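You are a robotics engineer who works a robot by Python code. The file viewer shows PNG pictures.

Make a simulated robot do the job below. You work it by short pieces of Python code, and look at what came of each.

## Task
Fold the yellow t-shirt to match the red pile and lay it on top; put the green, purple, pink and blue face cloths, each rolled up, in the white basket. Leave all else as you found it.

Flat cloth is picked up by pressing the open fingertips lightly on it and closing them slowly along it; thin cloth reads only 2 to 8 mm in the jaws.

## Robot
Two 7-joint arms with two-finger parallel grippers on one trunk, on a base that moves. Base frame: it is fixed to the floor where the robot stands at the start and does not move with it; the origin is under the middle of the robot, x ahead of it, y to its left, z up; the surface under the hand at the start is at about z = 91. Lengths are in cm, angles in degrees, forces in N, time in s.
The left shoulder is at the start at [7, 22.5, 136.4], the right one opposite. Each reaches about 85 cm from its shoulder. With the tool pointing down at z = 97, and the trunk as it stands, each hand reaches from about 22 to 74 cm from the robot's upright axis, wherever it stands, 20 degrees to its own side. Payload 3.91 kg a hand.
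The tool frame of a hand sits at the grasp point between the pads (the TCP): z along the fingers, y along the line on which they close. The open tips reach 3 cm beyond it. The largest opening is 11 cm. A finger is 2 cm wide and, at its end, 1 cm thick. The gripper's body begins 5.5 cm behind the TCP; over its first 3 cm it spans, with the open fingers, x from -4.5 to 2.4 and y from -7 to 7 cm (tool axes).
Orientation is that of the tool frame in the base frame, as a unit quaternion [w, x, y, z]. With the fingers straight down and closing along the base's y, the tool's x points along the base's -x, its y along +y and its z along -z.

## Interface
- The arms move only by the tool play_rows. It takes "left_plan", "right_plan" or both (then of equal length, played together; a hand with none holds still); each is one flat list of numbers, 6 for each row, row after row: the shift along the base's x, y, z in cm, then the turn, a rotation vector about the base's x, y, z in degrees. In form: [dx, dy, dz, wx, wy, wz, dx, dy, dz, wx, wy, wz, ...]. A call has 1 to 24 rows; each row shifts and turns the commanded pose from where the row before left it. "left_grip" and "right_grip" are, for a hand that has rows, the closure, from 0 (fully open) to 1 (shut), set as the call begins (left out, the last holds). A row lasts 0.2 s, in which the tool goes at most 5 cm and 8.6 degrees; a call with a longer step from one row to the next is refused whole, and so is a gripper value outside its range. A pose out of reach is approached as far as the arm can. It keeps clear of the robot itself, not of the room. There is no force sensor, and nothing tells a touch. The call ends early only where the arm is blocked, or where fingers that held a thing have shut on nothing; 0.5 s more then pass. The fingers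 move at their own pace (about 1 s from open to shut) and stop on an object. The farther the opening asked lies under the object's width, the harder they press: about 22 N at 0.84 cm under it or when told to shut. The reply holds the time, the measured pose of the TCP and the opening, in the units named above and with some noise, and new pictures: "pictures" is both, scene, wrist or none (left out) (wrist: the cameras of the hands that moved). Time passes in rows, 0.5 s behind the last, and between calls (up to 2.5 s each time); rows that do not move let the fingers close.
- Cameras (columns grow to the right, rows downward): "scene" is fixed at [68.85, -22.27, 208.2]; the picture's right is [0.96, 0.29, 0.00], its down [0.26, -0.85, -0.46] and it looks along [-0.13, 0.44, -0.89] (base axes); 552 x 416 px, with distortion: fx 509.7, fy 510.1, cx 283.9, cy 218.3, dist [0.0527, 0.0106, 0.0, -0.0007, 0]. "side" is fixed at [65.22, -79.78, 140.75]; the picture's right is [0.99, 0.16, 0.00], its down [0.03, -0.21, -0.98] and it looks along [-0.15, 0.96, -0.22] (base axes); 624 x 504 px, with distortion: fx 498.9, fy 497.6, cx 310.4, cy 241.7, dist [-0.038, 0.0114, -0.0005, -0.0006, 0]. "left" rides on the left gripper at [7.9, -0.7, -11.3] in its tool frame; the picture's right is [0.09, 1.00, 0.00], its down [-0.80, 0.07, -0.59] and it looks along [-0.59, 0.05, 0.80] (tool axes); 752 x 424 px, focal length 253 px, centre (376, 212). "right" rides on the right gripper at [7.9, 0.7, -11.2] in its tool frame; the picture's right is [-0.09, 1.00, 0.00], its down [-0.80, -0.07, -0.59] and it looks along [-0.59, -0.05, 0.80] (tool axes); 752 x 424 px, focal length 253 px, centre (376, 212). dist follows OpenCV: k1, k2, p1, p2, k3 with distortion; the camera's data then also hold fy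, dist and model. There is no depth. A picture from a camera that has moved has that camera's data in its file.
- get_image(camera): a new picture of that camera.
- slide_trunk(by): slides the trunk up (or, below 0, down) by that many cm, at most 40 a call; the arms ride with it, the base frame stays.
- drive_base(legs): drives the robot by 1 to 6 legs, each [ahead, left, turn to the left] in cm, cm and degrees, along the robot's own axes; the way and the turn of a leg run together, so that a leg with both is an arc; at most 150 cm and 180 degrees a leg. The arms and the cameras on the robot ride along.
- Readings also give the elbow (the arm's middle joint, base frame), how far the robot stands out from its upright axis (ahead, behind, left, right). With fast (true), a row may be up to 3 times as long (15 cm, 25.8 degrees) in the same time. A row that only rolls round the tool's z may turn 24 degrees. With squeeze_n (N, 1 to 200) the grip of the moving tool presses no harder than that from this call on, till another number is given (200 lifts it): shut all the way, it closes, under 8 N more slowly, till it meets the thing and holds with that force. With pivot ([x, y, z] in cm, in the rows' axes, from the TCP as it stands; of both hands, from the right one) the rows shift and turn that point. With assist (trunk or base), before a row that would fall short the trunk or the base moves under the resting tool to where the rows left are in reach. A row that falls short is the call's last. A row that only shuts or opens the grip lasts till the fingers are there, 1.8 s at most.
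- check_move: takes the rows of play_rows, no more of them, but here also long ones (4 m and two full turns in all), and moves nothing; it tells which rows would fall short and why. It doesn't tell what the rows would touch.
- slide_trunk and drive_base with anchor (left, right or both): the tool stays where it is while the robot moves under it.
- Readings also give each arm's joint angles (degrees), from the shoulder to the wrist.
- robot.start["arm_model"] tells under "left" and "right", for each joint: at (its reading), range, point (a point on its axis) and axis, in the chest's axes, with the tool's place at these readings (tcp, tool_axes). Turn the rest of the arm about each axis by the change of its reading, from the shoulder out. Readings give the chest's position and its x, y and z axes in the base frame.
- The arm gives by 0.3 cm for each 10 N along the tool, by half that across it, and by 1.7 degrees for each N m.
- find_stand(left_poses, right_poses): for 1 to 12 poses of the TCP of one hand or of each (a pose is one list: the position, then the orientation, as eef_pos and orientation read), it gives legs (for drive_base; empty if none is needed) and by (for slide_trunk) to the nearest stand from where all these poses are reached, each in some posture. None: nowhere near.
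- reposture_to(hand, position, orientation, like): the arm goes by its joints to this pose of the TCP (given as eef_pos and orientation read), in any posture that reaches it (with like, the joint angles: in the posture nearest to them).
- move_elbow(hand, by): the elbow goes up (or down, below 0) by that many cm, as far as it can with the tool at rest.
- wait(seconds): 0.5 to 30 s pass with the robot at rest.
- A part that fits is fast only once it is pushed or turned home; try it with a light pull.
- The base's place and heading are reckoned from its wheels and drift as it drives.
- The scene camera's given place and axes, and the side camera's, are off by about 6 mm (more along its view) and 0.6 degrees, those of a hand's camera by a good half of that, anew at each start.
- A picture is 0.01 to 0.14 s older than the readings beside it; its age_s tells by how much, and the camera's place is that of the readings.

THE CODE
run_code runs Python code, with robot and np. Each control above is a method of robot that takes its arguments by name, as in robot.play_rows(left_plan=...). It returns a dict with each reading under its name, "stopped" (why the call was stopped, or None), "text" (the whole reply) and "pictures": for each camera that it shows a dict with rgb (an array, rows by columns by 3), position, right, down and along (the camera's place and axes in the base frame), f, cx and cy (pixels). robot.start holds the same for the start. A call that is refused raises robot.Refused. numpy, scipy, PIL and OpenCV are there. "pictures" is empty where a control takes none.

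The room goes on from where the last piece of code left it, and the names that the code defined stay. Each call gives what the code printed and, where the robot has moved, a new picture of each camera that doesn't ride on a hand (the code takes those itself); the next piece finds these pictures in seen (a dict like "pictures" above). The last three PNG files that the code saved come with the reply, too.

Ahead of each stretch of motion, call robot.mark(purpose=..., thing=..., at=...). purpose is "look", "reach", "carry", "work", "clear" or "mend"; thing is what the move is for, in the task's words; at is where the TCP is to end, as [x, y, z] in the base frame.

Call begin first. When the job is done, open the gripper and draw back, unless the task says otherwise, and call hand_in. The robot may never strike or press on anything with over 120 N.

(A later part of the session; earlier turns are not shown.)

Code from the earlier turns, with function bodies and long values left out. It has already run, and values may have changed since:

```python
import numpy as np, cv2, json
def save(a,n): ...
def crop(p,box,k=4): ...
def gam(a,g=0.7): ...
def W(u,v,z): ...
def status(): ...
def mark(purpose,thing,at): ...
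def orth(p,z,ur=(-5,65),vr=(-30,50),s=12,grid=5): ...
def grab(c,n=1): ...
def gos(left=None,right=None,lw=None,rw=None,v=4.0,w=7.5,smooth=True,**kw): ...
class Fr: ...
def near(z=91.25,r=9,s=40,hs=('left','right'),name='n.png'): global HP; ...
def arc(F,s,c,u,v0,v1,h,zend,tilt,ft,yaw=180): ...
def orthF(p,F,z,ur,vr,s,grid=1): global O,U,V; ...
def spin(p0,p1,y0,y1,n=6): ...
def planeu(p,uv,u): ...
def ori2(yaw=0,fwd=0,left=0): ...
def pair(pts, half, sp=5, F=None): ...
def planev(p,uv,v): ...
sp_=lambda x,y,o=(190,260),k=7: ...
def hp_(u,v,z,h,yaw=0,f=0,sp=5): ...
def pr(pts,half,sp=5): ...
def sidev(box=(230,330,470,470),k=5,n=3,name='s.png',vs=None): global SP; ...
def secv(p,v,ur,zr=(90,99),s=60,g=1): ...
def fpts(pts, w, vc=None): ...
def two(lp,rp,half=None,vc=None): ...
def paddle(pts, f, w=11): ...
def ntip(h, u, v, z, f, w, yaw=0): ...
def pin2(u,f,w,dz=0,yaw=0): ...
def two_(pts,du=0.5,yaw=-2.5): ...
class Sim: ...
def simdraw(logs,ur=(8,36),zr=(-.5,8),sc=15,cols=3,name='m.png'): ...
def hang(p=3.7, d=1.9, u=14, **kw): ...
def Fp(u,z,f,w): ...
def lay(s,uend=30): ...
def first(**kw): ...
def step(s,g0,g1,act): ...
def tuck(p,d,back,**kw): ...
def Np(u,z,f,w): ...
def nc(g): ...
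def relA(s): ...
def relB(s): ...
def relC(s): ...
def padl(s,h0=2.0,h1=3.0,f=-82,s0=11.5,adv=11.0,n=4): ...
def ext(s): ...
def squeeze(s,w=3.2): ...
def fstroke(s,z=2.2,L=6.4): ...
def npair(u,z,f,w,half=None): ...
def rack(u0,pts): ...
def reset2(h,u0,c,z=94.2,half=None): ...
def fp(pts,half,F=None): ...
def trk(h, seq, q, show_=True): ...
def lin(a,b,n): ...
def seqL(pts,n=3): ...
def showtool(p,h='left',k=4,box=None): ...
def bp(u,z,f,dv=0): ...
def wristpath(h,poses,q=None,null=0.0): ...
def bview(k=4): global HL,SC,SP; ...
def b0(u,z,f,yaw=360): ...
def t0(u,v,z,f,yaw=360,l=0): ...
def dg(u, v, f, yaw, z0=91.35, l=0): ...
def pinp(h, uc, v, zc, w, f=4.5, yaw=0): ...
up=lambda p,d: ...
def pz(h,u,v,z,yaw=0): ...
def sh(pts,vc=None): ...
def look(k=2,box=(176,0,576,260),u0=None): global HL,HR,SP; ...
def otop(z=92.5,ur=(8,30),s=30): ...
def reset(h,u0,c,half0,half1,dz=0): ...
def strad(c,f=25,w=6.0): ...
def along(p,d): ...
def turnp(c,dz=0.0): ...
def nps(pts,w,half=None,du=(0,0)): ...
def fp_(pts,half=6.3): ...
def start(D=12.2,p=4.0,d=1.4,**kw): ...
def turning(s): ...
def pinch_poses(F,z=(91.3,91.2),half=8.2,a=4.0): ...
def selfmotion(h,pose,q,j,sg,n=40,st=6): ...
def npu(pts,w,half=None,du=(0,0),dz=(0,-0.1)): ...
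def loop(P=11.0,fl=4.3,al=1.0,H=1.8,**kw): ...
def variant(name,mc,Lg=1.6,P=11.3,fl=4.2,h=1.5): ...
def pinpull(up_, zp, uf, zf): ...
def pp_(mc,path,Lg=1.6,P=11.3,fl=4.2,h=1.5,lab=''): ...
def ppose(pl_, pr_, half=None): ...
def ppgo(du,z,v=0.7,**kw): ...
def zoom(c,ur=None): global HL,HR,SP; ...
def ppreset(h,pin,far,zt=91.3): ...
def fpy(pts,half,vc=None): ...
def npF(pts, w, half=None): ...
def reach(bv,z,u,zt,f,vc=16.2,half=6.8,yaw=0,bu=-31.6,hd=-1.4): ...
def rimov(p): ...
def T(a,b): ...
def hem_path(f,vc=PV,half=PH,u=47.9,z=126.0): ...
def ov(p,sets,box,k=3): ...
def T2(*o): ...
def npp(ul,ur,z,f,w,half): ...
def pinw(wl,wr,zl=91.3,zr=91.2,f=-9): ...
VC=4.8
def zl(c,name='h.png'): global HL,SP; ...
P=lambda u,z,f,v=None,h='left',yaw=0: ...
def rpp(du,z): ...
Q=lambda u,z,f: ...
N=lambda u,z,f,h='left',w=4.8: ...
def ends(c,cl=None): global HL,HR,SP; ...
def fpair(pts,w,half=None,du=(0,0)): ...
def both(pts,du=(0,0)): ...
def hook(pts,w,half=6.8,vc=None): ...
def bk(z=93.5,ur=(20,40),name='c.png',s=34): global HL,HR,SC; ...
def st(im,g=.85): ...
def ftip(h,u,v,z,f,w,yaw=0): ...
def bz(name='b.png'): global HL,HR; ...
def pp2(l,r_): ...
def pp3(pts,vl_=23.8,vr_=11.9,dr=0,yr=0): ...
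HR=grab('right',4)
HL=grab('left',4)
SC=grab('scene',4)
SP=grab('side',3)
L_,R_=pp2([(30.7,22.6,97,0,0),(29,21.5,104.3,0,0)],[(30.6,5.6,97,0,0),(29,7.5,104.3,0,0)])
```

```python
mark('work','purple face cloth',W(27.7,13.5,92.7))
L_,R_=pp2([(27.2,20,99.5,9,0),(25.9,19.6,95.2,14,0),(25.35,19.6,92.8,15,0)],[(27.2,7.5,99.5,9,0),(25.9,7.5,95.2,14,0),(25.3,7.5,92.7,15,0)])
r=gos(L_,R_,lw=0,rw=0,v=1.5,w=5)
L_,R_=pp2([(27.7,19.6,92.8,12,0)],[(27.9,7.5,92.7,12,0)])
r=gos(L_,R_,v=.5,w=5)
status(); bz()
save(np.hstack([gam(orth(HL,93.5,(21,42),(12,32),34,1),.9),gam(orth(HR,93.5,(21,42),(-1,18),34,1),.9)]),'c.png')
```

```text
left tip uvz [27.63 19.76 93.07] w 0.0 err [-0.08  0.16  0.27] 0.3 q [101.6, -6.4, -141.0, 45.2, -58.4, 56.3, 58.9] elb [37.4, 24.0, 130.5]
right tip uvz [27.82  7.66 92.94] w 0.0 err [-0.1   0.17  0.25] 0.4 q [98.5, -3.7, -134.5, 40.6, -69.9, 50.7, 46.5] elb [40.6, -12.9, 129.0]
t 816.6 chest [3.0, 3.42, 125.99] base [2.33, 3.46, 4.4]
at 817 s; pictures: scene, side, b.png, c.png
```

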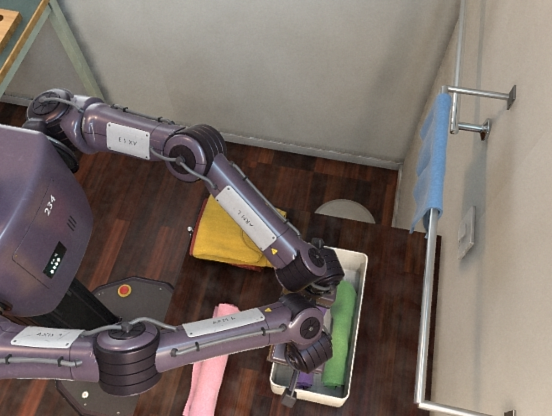

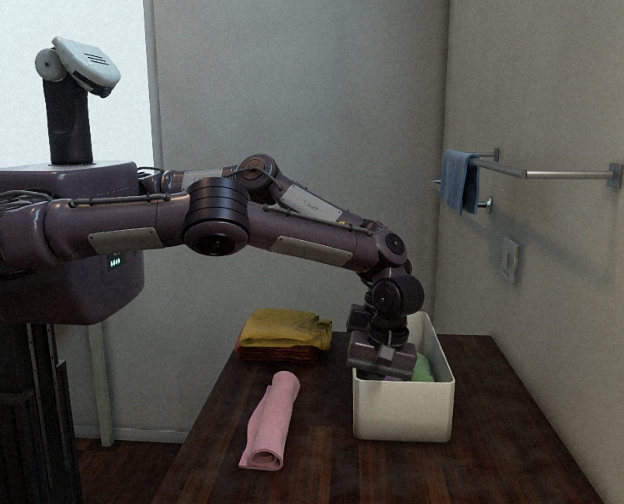

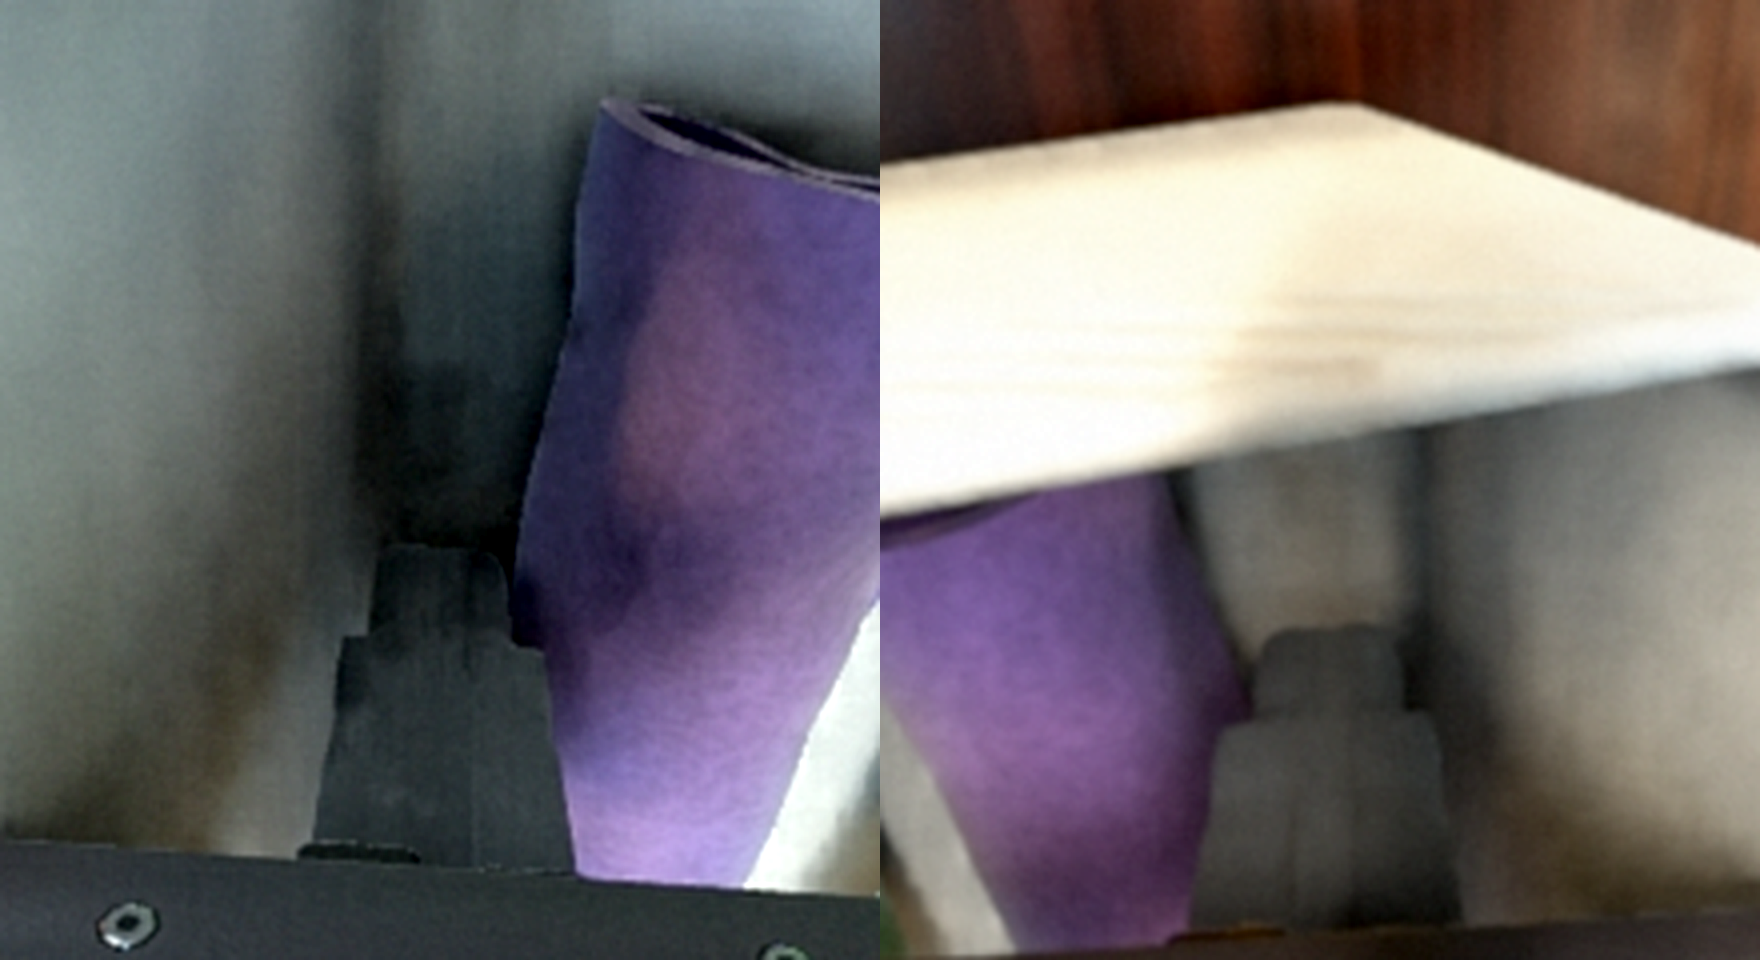

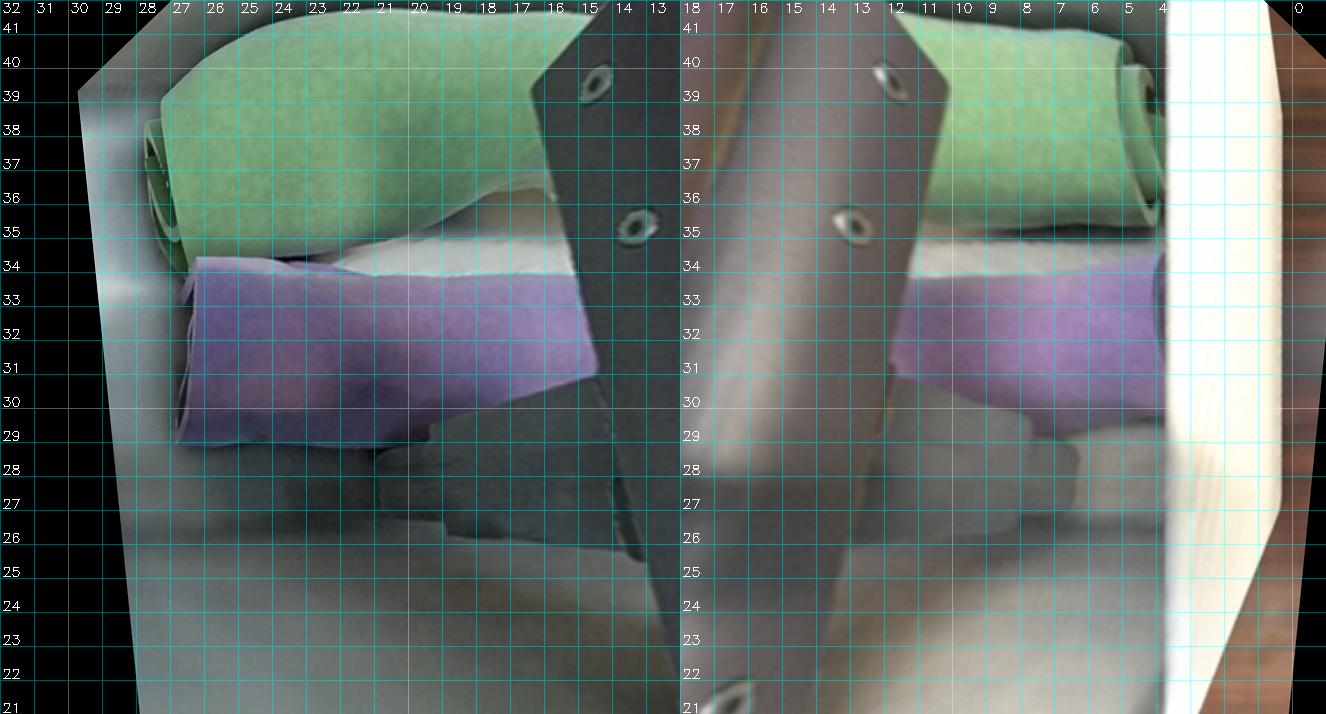

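```python
L_,R_=pp2([(27.7,19.6,93.45,12,0)],[(27.9,7.5,93.45,12,0)])
r=gos(L_,R_,v=.5,w=5)
L_,R_=pp2([(29.1,19.6,93.25,10,0)],[(29.4,7.5,93.25,10,0)])
r=gos(L_,R_,v=.5,w=5)
status(); 
HL=grab('left',3); HR=grab('right',3); SP=grab('side',2)
save(np.hstack([gam(orth(HL,93.5,(22,43),(12,32),34,1),.9),gam(orth(HR,93.5,(22,43),(-1,18),34,1),.9),secv(SP,.3,(22,43),(88,109),34)]),'c.png')
```

```text
left tip uvz [29.19 19.72 93.29] w 0.0 err [0.09 0.13 0.04] 0.1 q [101.3, -7.3, -141.9, 42.7, -57.6, 56.1, 58.5] elb [37.4, 23.6, 130.3]
right tip uvz [29.42  7.73 93.21] w 0.0 err [ 0.    0.23 -0.04] 0.1 q [98.2, -4.5, -135.4, 38.0, -68.8, 51.0, 45.8] elb [40.5, -12.5, 128.9]
t 819.5 chest [3.23, 3.45, 125.98] base [2.33, 3.46, 4.4]
at 820 s; pictures: scene, side
```

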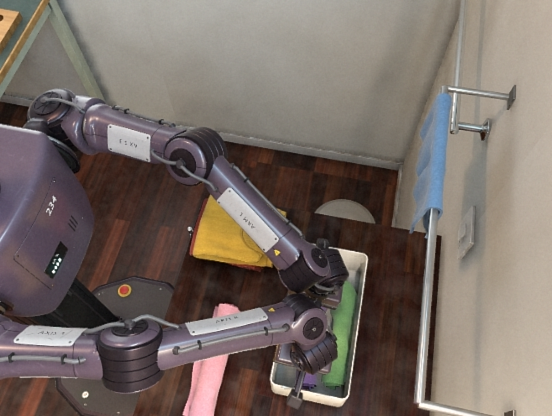

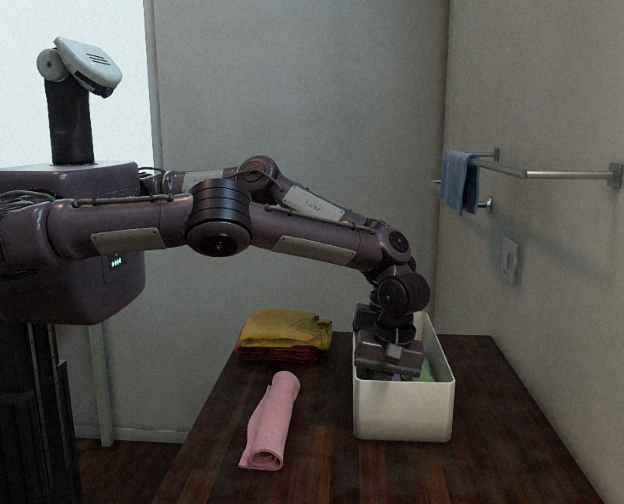

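```python
mark('reach','pink face cloth',W(12.3,VC,92.6))
L_,R_=pp2([(28.6,19.6,94.2,10,0),(28.6,19.6,99,7,0),(27.5,19.3,104.5,3,0)],[(28.9,7.5,94.2,10,0),(28.7,7.2,99,7,0),(27.5,6.0,104.5,3,0)])
r=gos(L_,R_,v=2,w=5)
status(); bk(ur=(23,43))
```

```text
left tip uvz [ 27.51  19.51 104.57] w 0.0 err [-0.01  0.22  0.07] 0.2 q [115.9, 4.1, -125.1, 62.4, -69.1, 43.0, 58.5] elb [35.2, 29.0, 138.1]
right tip uvz [ 27.45   6.19 104.46] w 0.0 err [-0.06  0.19 -0.04] 0.2 q [113.8, 11.3, -120.2, 64.2, -75.3, 37.1, 51.3] elb [39.1, -20.6, 137.1]
t 822.0 chest [3.19, 3.43, 125.98] base [2.33, 3.46, 4.4]
at 822 s; pictures: scene, side, c.png, b.png
```

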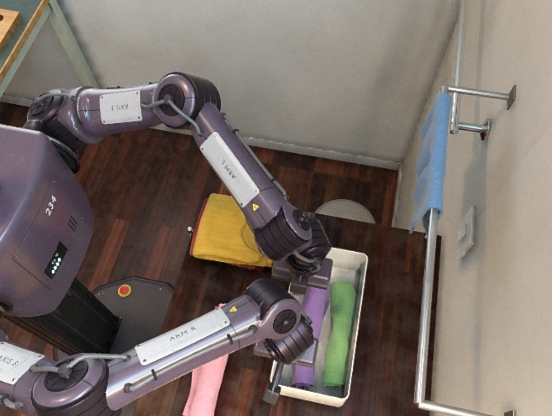

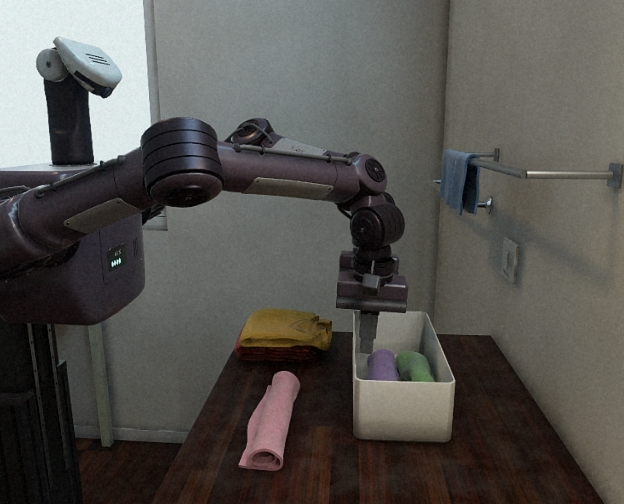

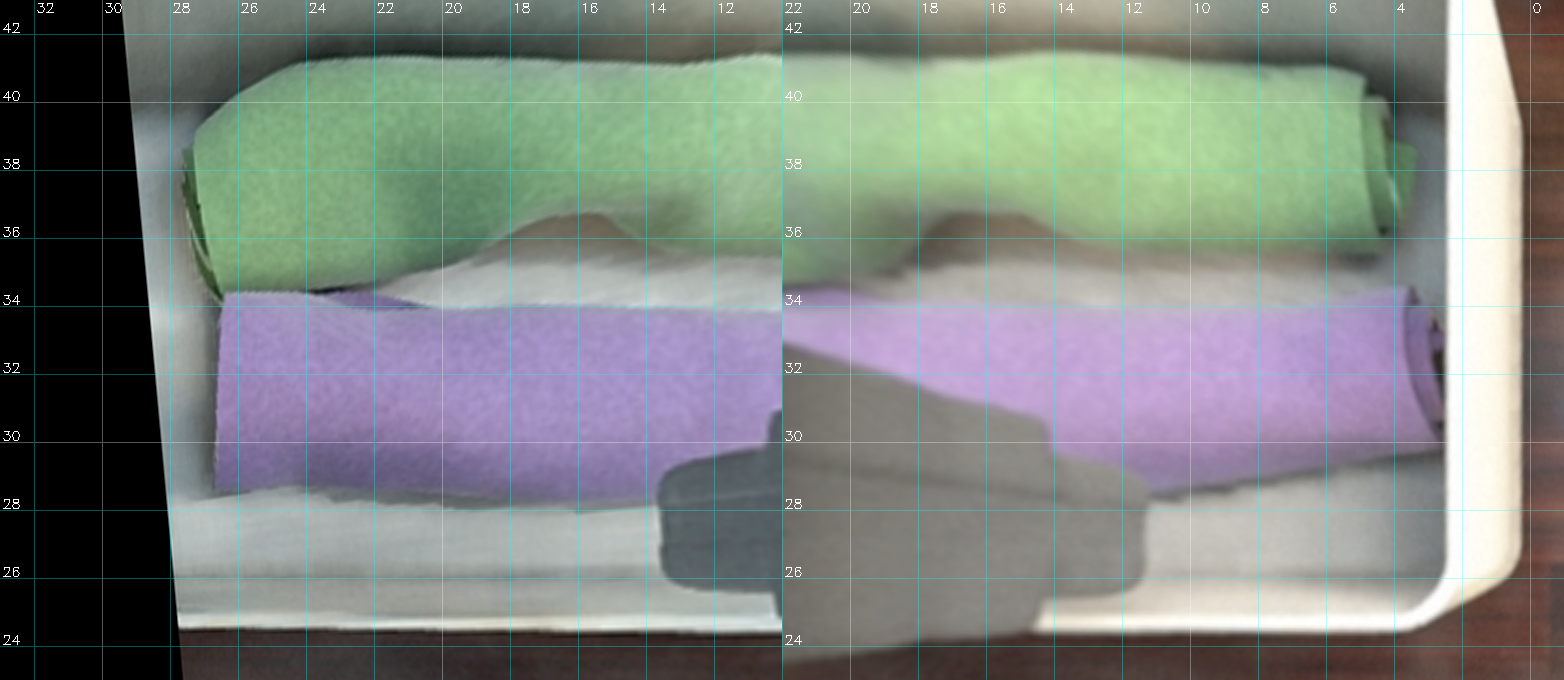

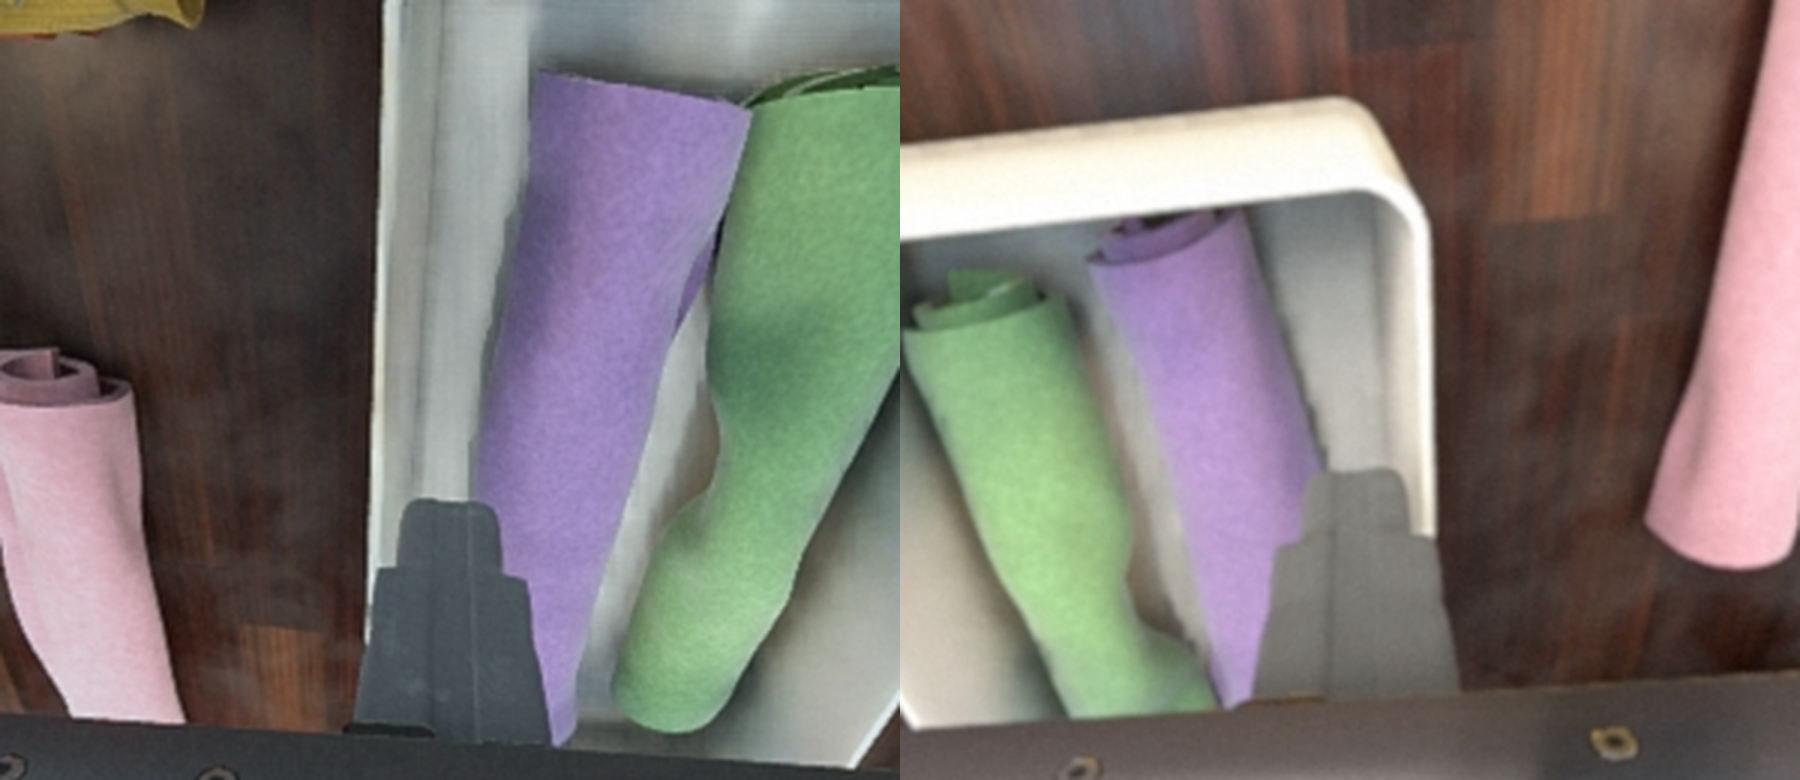

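```python
mark('reach','pink face cloth',W(12.3,VC,92.2))
L_,R_=pp2([(21,16,104.8,1,0),(14,12.6,101.5,0,0),(12.2,11.6,97,0,0)],[(21,2.4,104.8,1,0),(14,-1.4,101.5,0,0),(12.2,-2.6,97,0,0)])
r=gos(L_,R_,lw=6.8,rw=6.8,v=3.5,w=5)
status()
HL=grab('left',3); HR=grab('right',3)
save(np.hstack([orth(HL,92.7,(4,28),(3,22),34,2),orth(HR,92.7,(4,28),(-12,7),34,2)]),'c.png')
```

```text
left tip uvz [12.33 11.73 97.08] w 6.8 err [0.11 0.14 0.08] 0.2 q [110.2, 9.6, -112.0, 98.5, -63.6, 16.8, 89.8] elb [35.8, 31.7, 135.6]
right tip uvz [12.24 -2.38 96.94] w 6.77 err [ 0.03  0.23 -0.06] 0.2 q [116.3, 45.1, -121.6, 115.0, -66.6, 13.3, 67.4] elb [33.2, -36.9, 135.0]
t 824.7 chest [3.07, 3.32, 125.96] base [2.33, 3.46, 4.4]
at 825 s; pictures: scene, side, c.png
```

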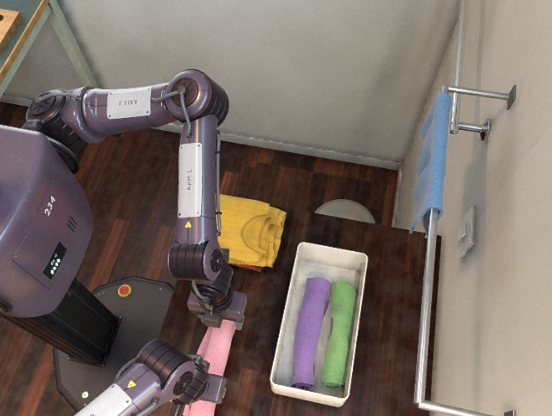

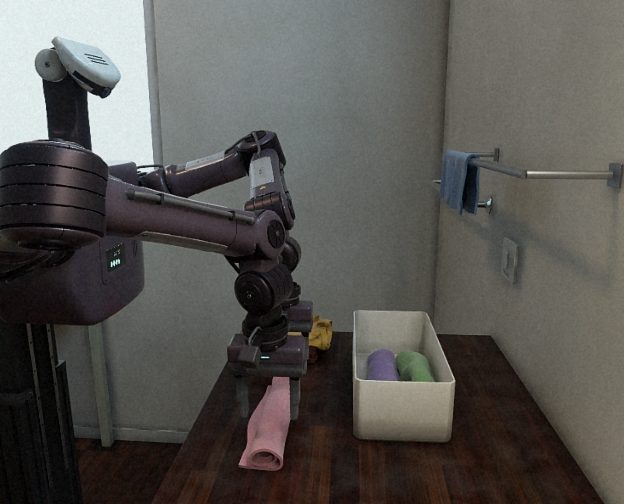

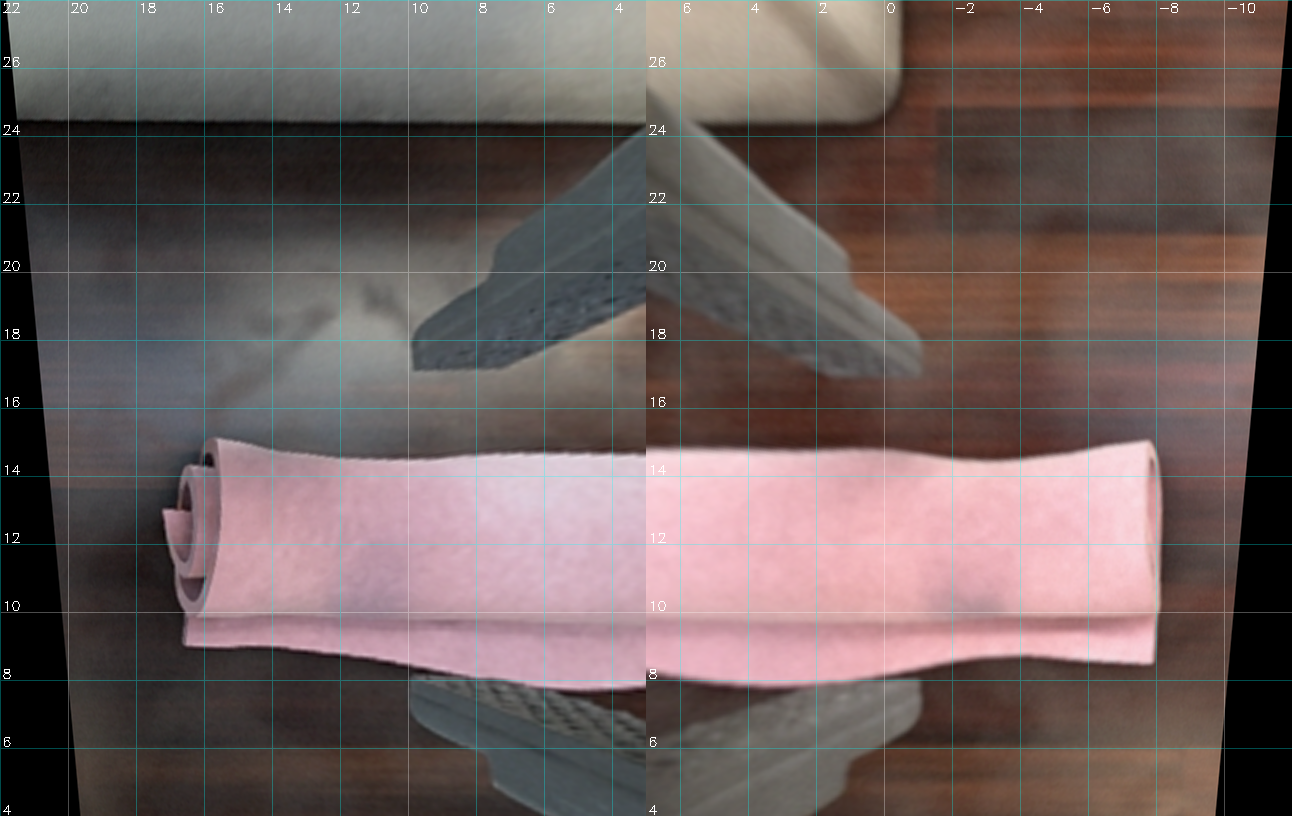

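```python
vl,vr=12.2,-3.3
L_,R_=both([(11.6,94.8,-10),(12.15,92.8,-13)])
r=gos(L_,R_,lw=6.0,rw=6.0,v=1.5,w=5)
L_,R_=both([(12.25,92.35,-13)])
r=gos(L_,R_,lw=2.0,rw=2.0,v=.15)
status(); ends(12.3,12.3)
```

```text
left tip uvz [12.27 12.3  92.52] w 2.09 err [0.01 0.11 0.17] 0.2 q [107.6, 8.9, -117.0, 107.0, -58.4, -4.0, 96.1] elb [36.3, 31.4, 134.2]
right tip uvz [12.19 -3.06 92.45] w 2.09 err [-0.08  0.24  0.15] 0.2 q [111.4, 50.9, -125.5, 123.5, -57.8, -9.2, 67.1] elb [32.1, -39.2, 132.3]
t 828.6 chest [2.92, 3.31, 126.0] base [2.33, 3.46, 4.4]
at 829 s; pictures: scene, side, h.png
```

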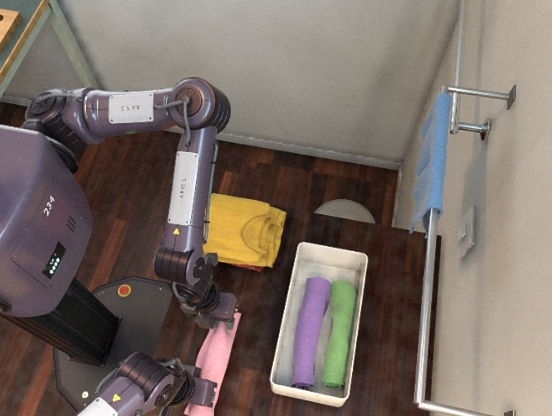

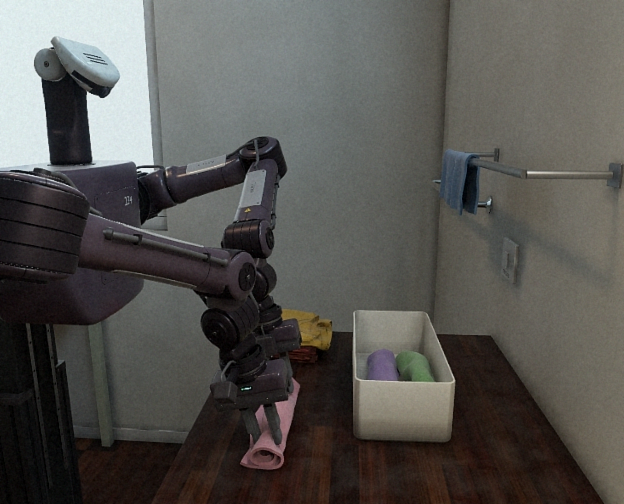

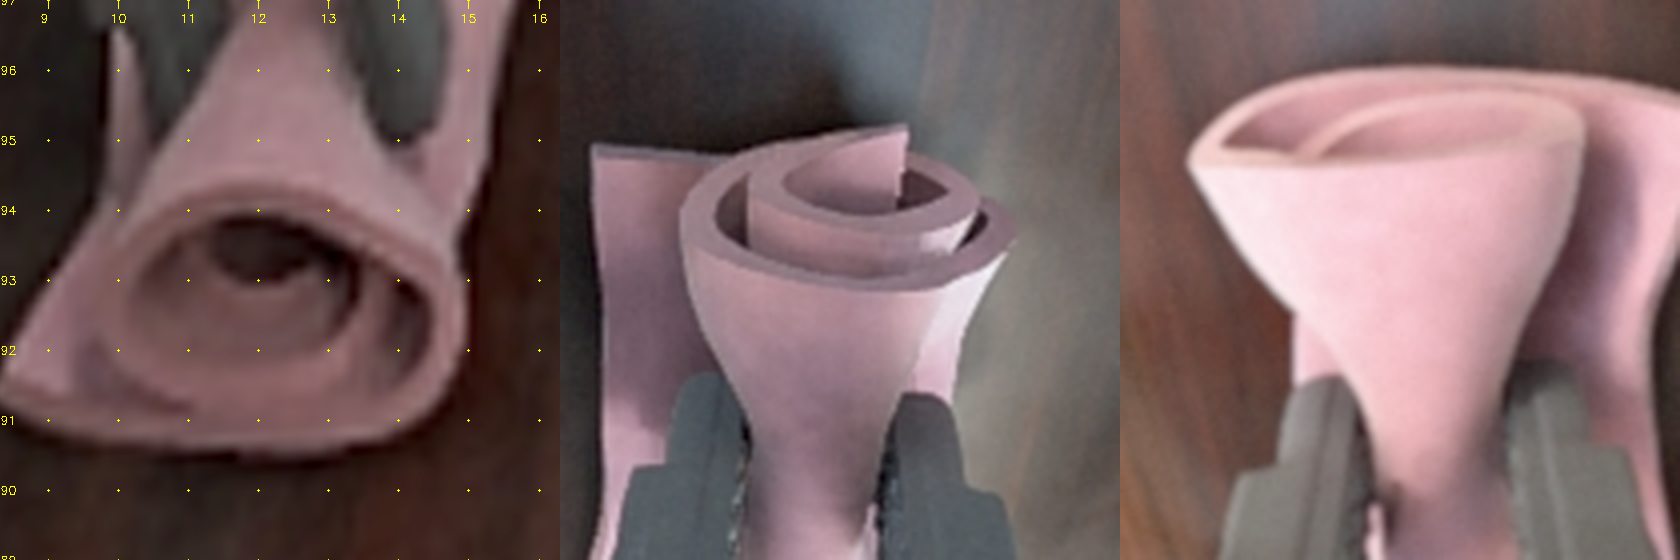

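```python
def pk(pts,half=7.75): return pair(pts,half)
mark('carry','pink face cloth',W(28.4,15.3,96))
L_,R_=pk([(13,4.45,96,-10),(15,5.5,102,-5),(19.5,10,107,0),(22.3,15.3,106,4)])
r=gos(L_,R_,v=2.5,w=5)
status()
SP=grab('side',4); HL=grab('left',3); HR=grab('right',3)
save(np.hstack([secv(SP,3,(16,32),(92,112),36),st(crop(HL,(286,60,466,300),3)),st(crop(HR,(286,60,466,300),3))]),'h.png')
```

```text
left tip uvz [ 22.39  23.23 106.08] w 2.03 err [0.05 0.18 0.08] 0.5 q [120.3, 17.5, -119.5, 81.6, -71.7, 36.4, 62.8] elb [32.8, 35.7, 139.9]
right tip uvz [ 22.34   7.75 105.92] w 2.0 err [ 0.01  0.21 -0.08] 0.4 q [118.6, 16.5, -117.4, 80.0, -73.6, 35.5, 61.8] elb [37.8, -23.3, 139.2]
t 832.3 chest [3.14, 3.45, 125.99] base [2.33, 3.46, 4.4]
at 833 s; pictures: scene, side, h.png
```

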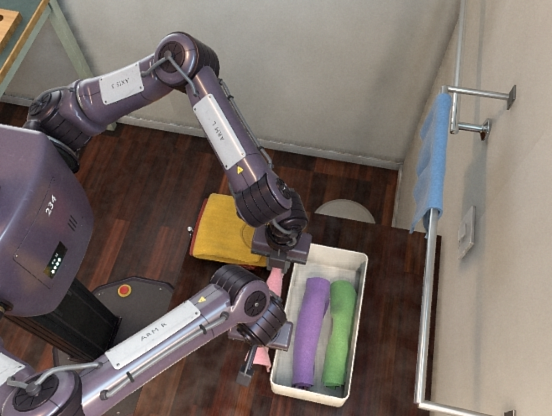

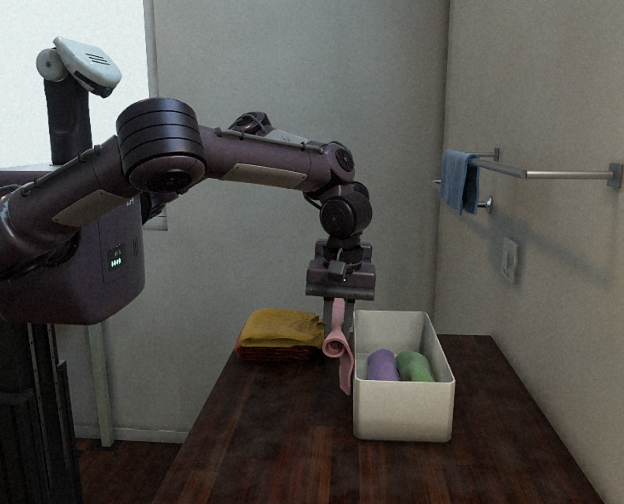

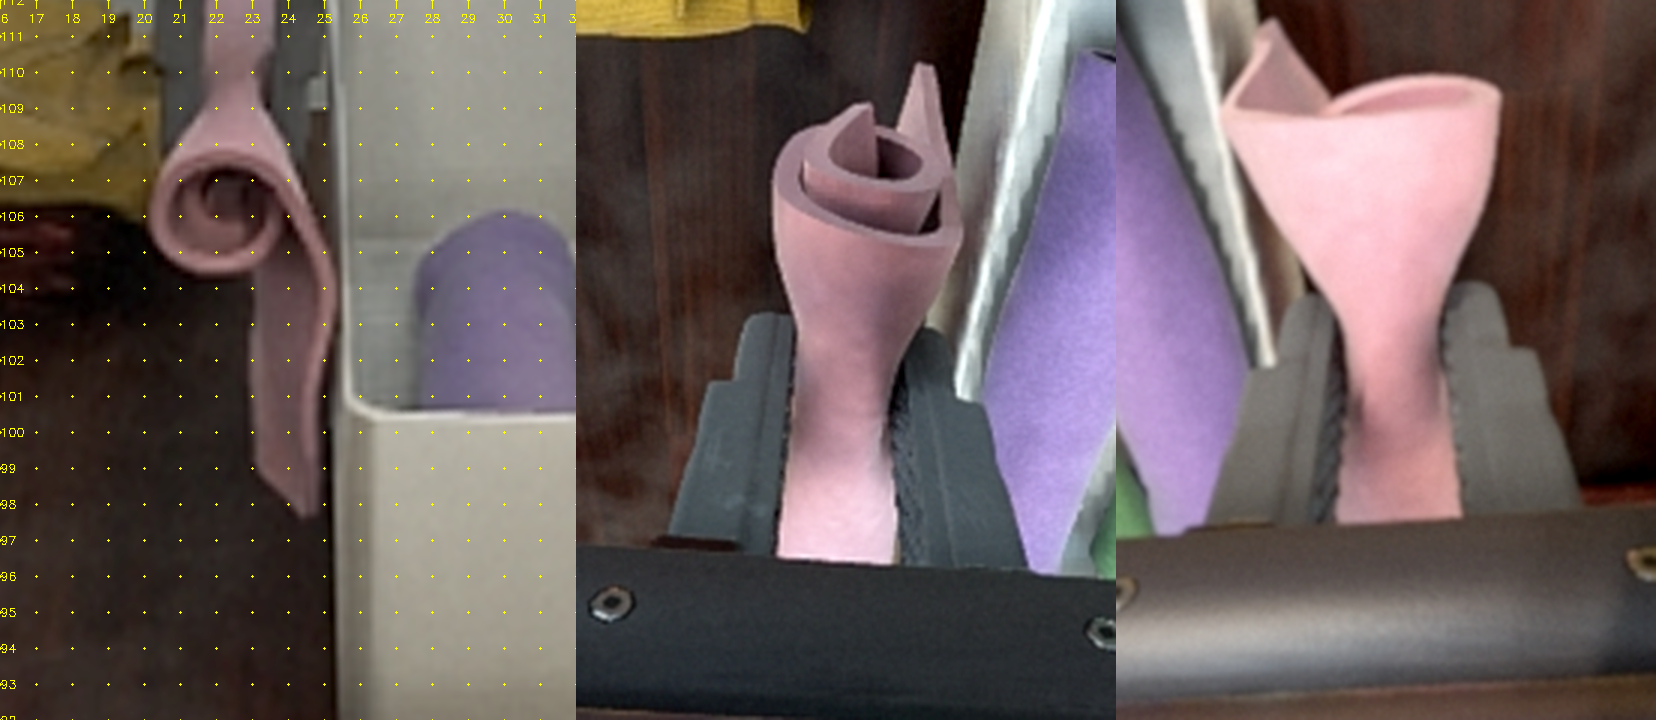

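```python
L_,R_=pk([(25,15.3,105,6),(27.6,15.3,104.4,8),(28.5,15.3,102.3,9),(28.45,15.3,99.5,10)])
r=gos(L_,R_,v=1.2,w=5)
status()
SP=grab('side',4); HL=grab('left',3); HR=grab('right',3)
save(np.hstack([secv(SP,3,(20,36),(92,112),36),st(crop(HL,(286,60,466,300),3)),st(crop(HR,(286,60,466,300),3))]),'h.png')
```

```text
left tip uvz [28.52 23.16 99.63] w 2.03 err [0.05 0.11 0.13] 0.3 q [107.9, 0.0, -133.0, 48.4, -71.7, 51.7, 47.8] elb [36.8, 27.1, 133.9]
right tip uvz [28.48  7.78 99.41] w 2.0 err [ 0.    0.23 -0.08] 0.3 q [106.6, -1.3, -131.7, 46.1, -73.7, 50.9, 46.0] elb [40.0, -14.1, 133.3]
t 836.5 chest [3.21, 3.45, 125.99] base [2.34, 3.46, 4.4]
at 837 s; pictures: scene, side, h.png
```

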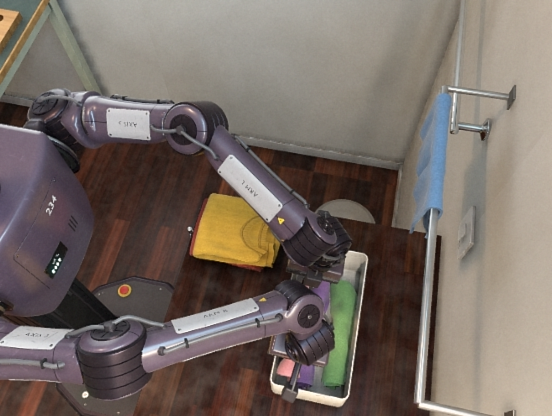

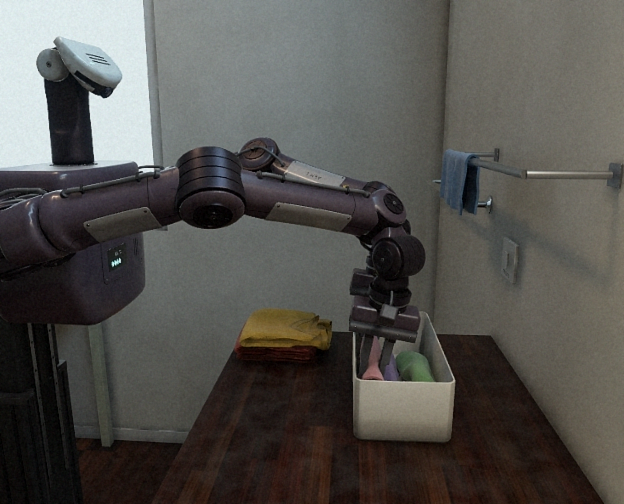

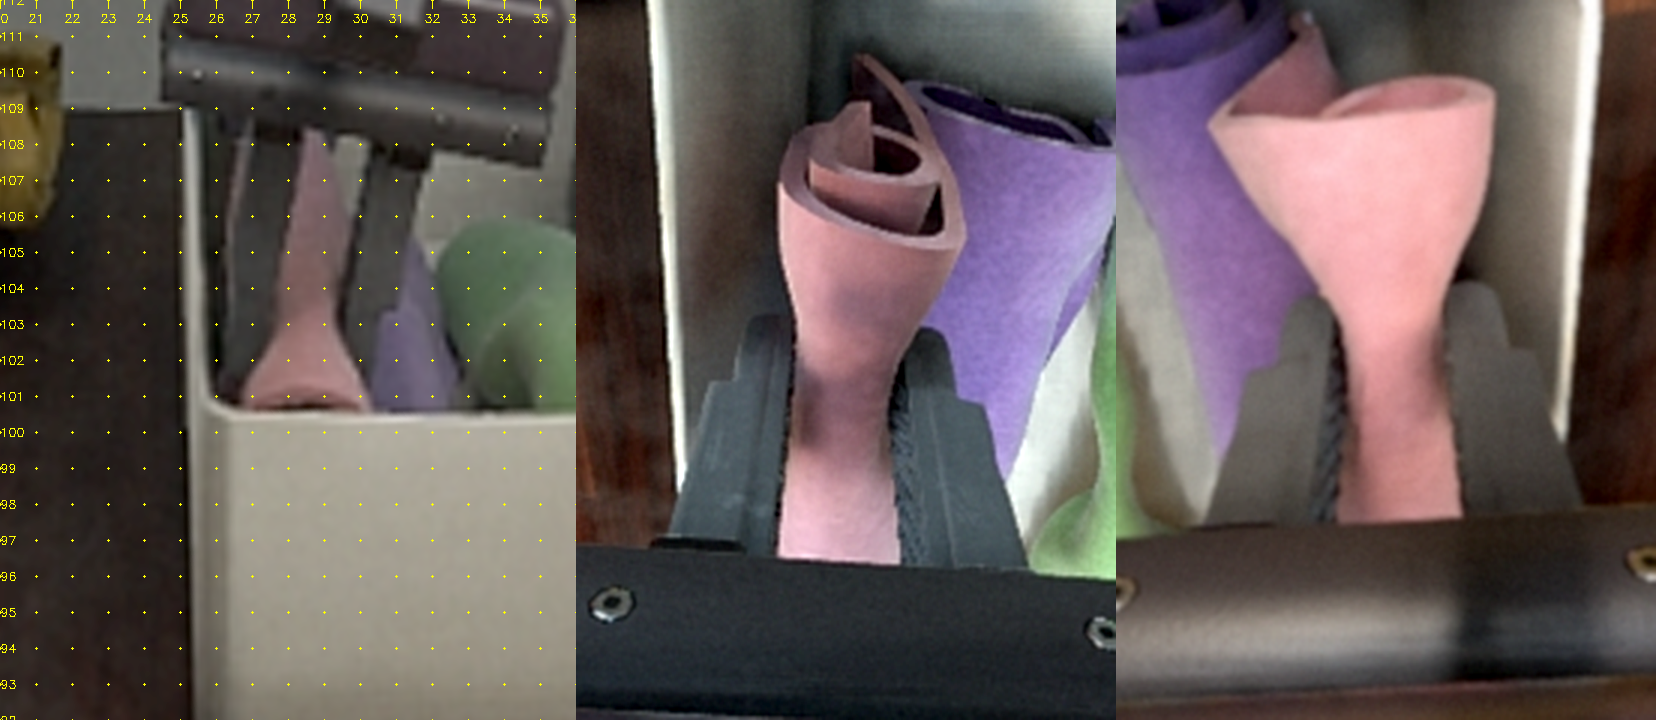

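```python
mark('carry','pink face cloth',W(34.9,15.3,97.2))
L_,R_=pk([(30.3,15.3,100.3,2),(32.8,15.3,100.0,-10),(34.7,15.3,98.8,-20),(35.1,15.3,97.4,-26)])
r=gos(L_,R_,v=1.0,w=5)
status()
SP=grab('side',4); HL=grab('left',3); HR=grab('right',3)
save(np.hstack([st(crop(HL,(266,30,486,270),4)),st(crop(HR,(266,30,486,270),4))]),'h.png')
```

```text
left tip uvz [35.18 23.19 97.43] w 2.03 err [0.07 0.14 0.03] 0.2 q [108.6, 18.0, -123.9, 79.5, -48.8, 1.2, 63.7] elb [35.0, 36.2, 134.3]
right tip uvz [35.15  7.76 97.35] w 2.0 err [ 0.05  0.2  -0.05] 0.3 q [107.6, 17.3, -122.4, 78.5, -49.6, 1.0, 62.8] elb [39.8, -23.7, 133.8]
t 839.7 chest [3.19, 3.46, 126.03] base [2.33, 3.46, 4.4]
at 840 s; pictures: scene, side, h.png
```

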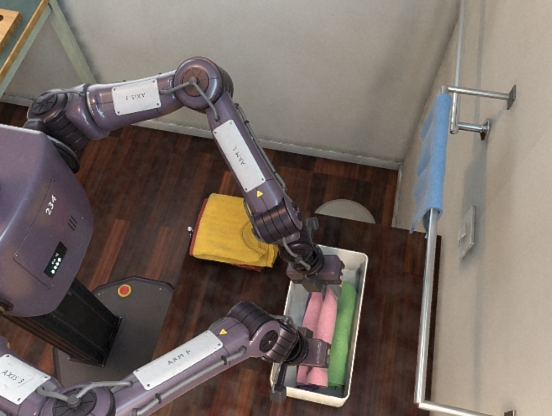

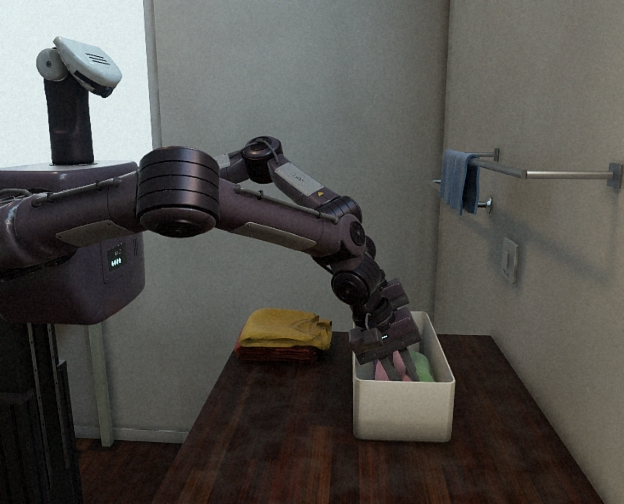

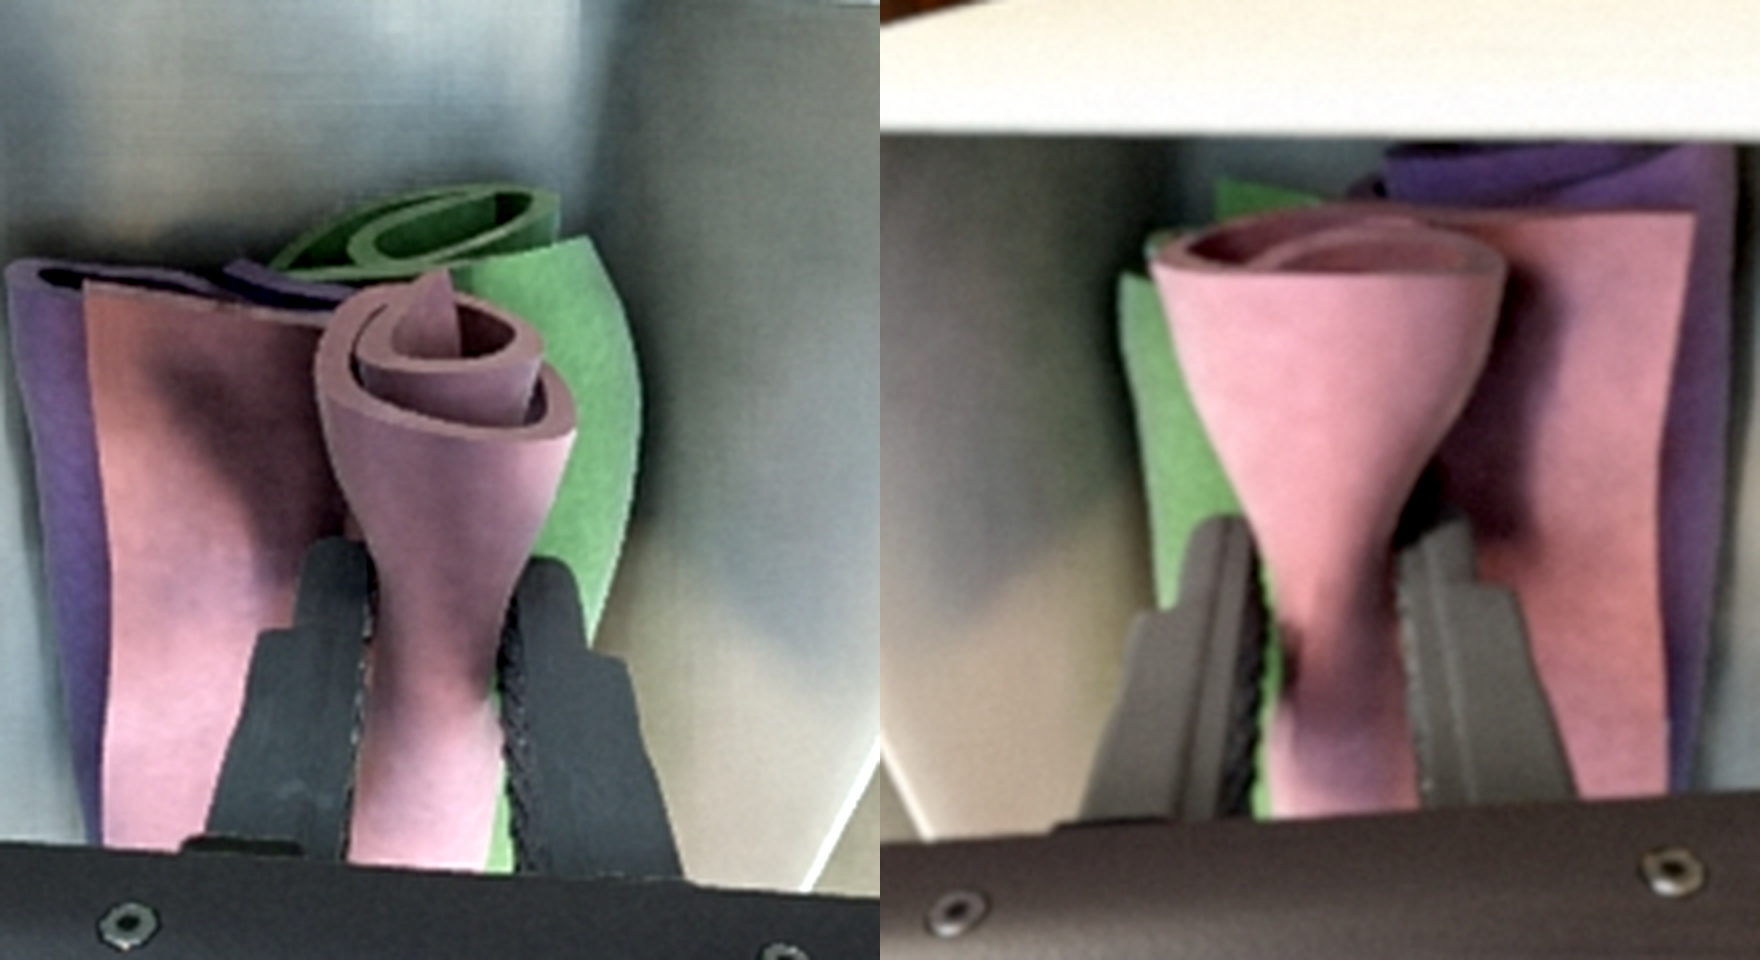

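```python
L_,R_=pk([(34.9,15.3,96.9,-20)])
r=gos(L_,R_,lw=3.4,rw=3.4,v=.3,w=3)
L_,R_=pk([(34.9,15.3,96.9,-10)])
r=gos(L_,R_,lw=6.0,rw=6.0,v=.3,w=4)
status()
HL=grab('left',3); HR=grab('right',3)
save(np.hstack([st(crop(HL,(266,30,486,270),4)),st(crop(HR,(266,30,486,270),4))]),'h.png')
save(np.hstack([gam(orth(HL,96,(23,43),(14,32),34,1),.9),gam(orth(HR,96,(23,43),(-1,17),34,1),.9)]),'c.png')
```

```text
left tip uvz [35.   23.14 97.01] w 6.05 err [0.09 0.1  0.11] 0.2 q [105.6, 8.4, -124.8, 58.5, -58.1, 24.5, 55.6] elb [36.6, 31.4, 133.0]
right tip uvz [34.98  7.82 96.83] w 5.99 err [ 0.06  0.28 -0.07] 0.1 q [104.6, 7.6, -123.4, 57.2, -59.1, 23.8, 54.7] elb [40.6, -18.6, 132.5]
t 842.1 chest [3.25, 3.49, 126.03] base [2.34, 3.46, 4.4]
at 842 s; pictures: scene, side, h.png, c.png
```

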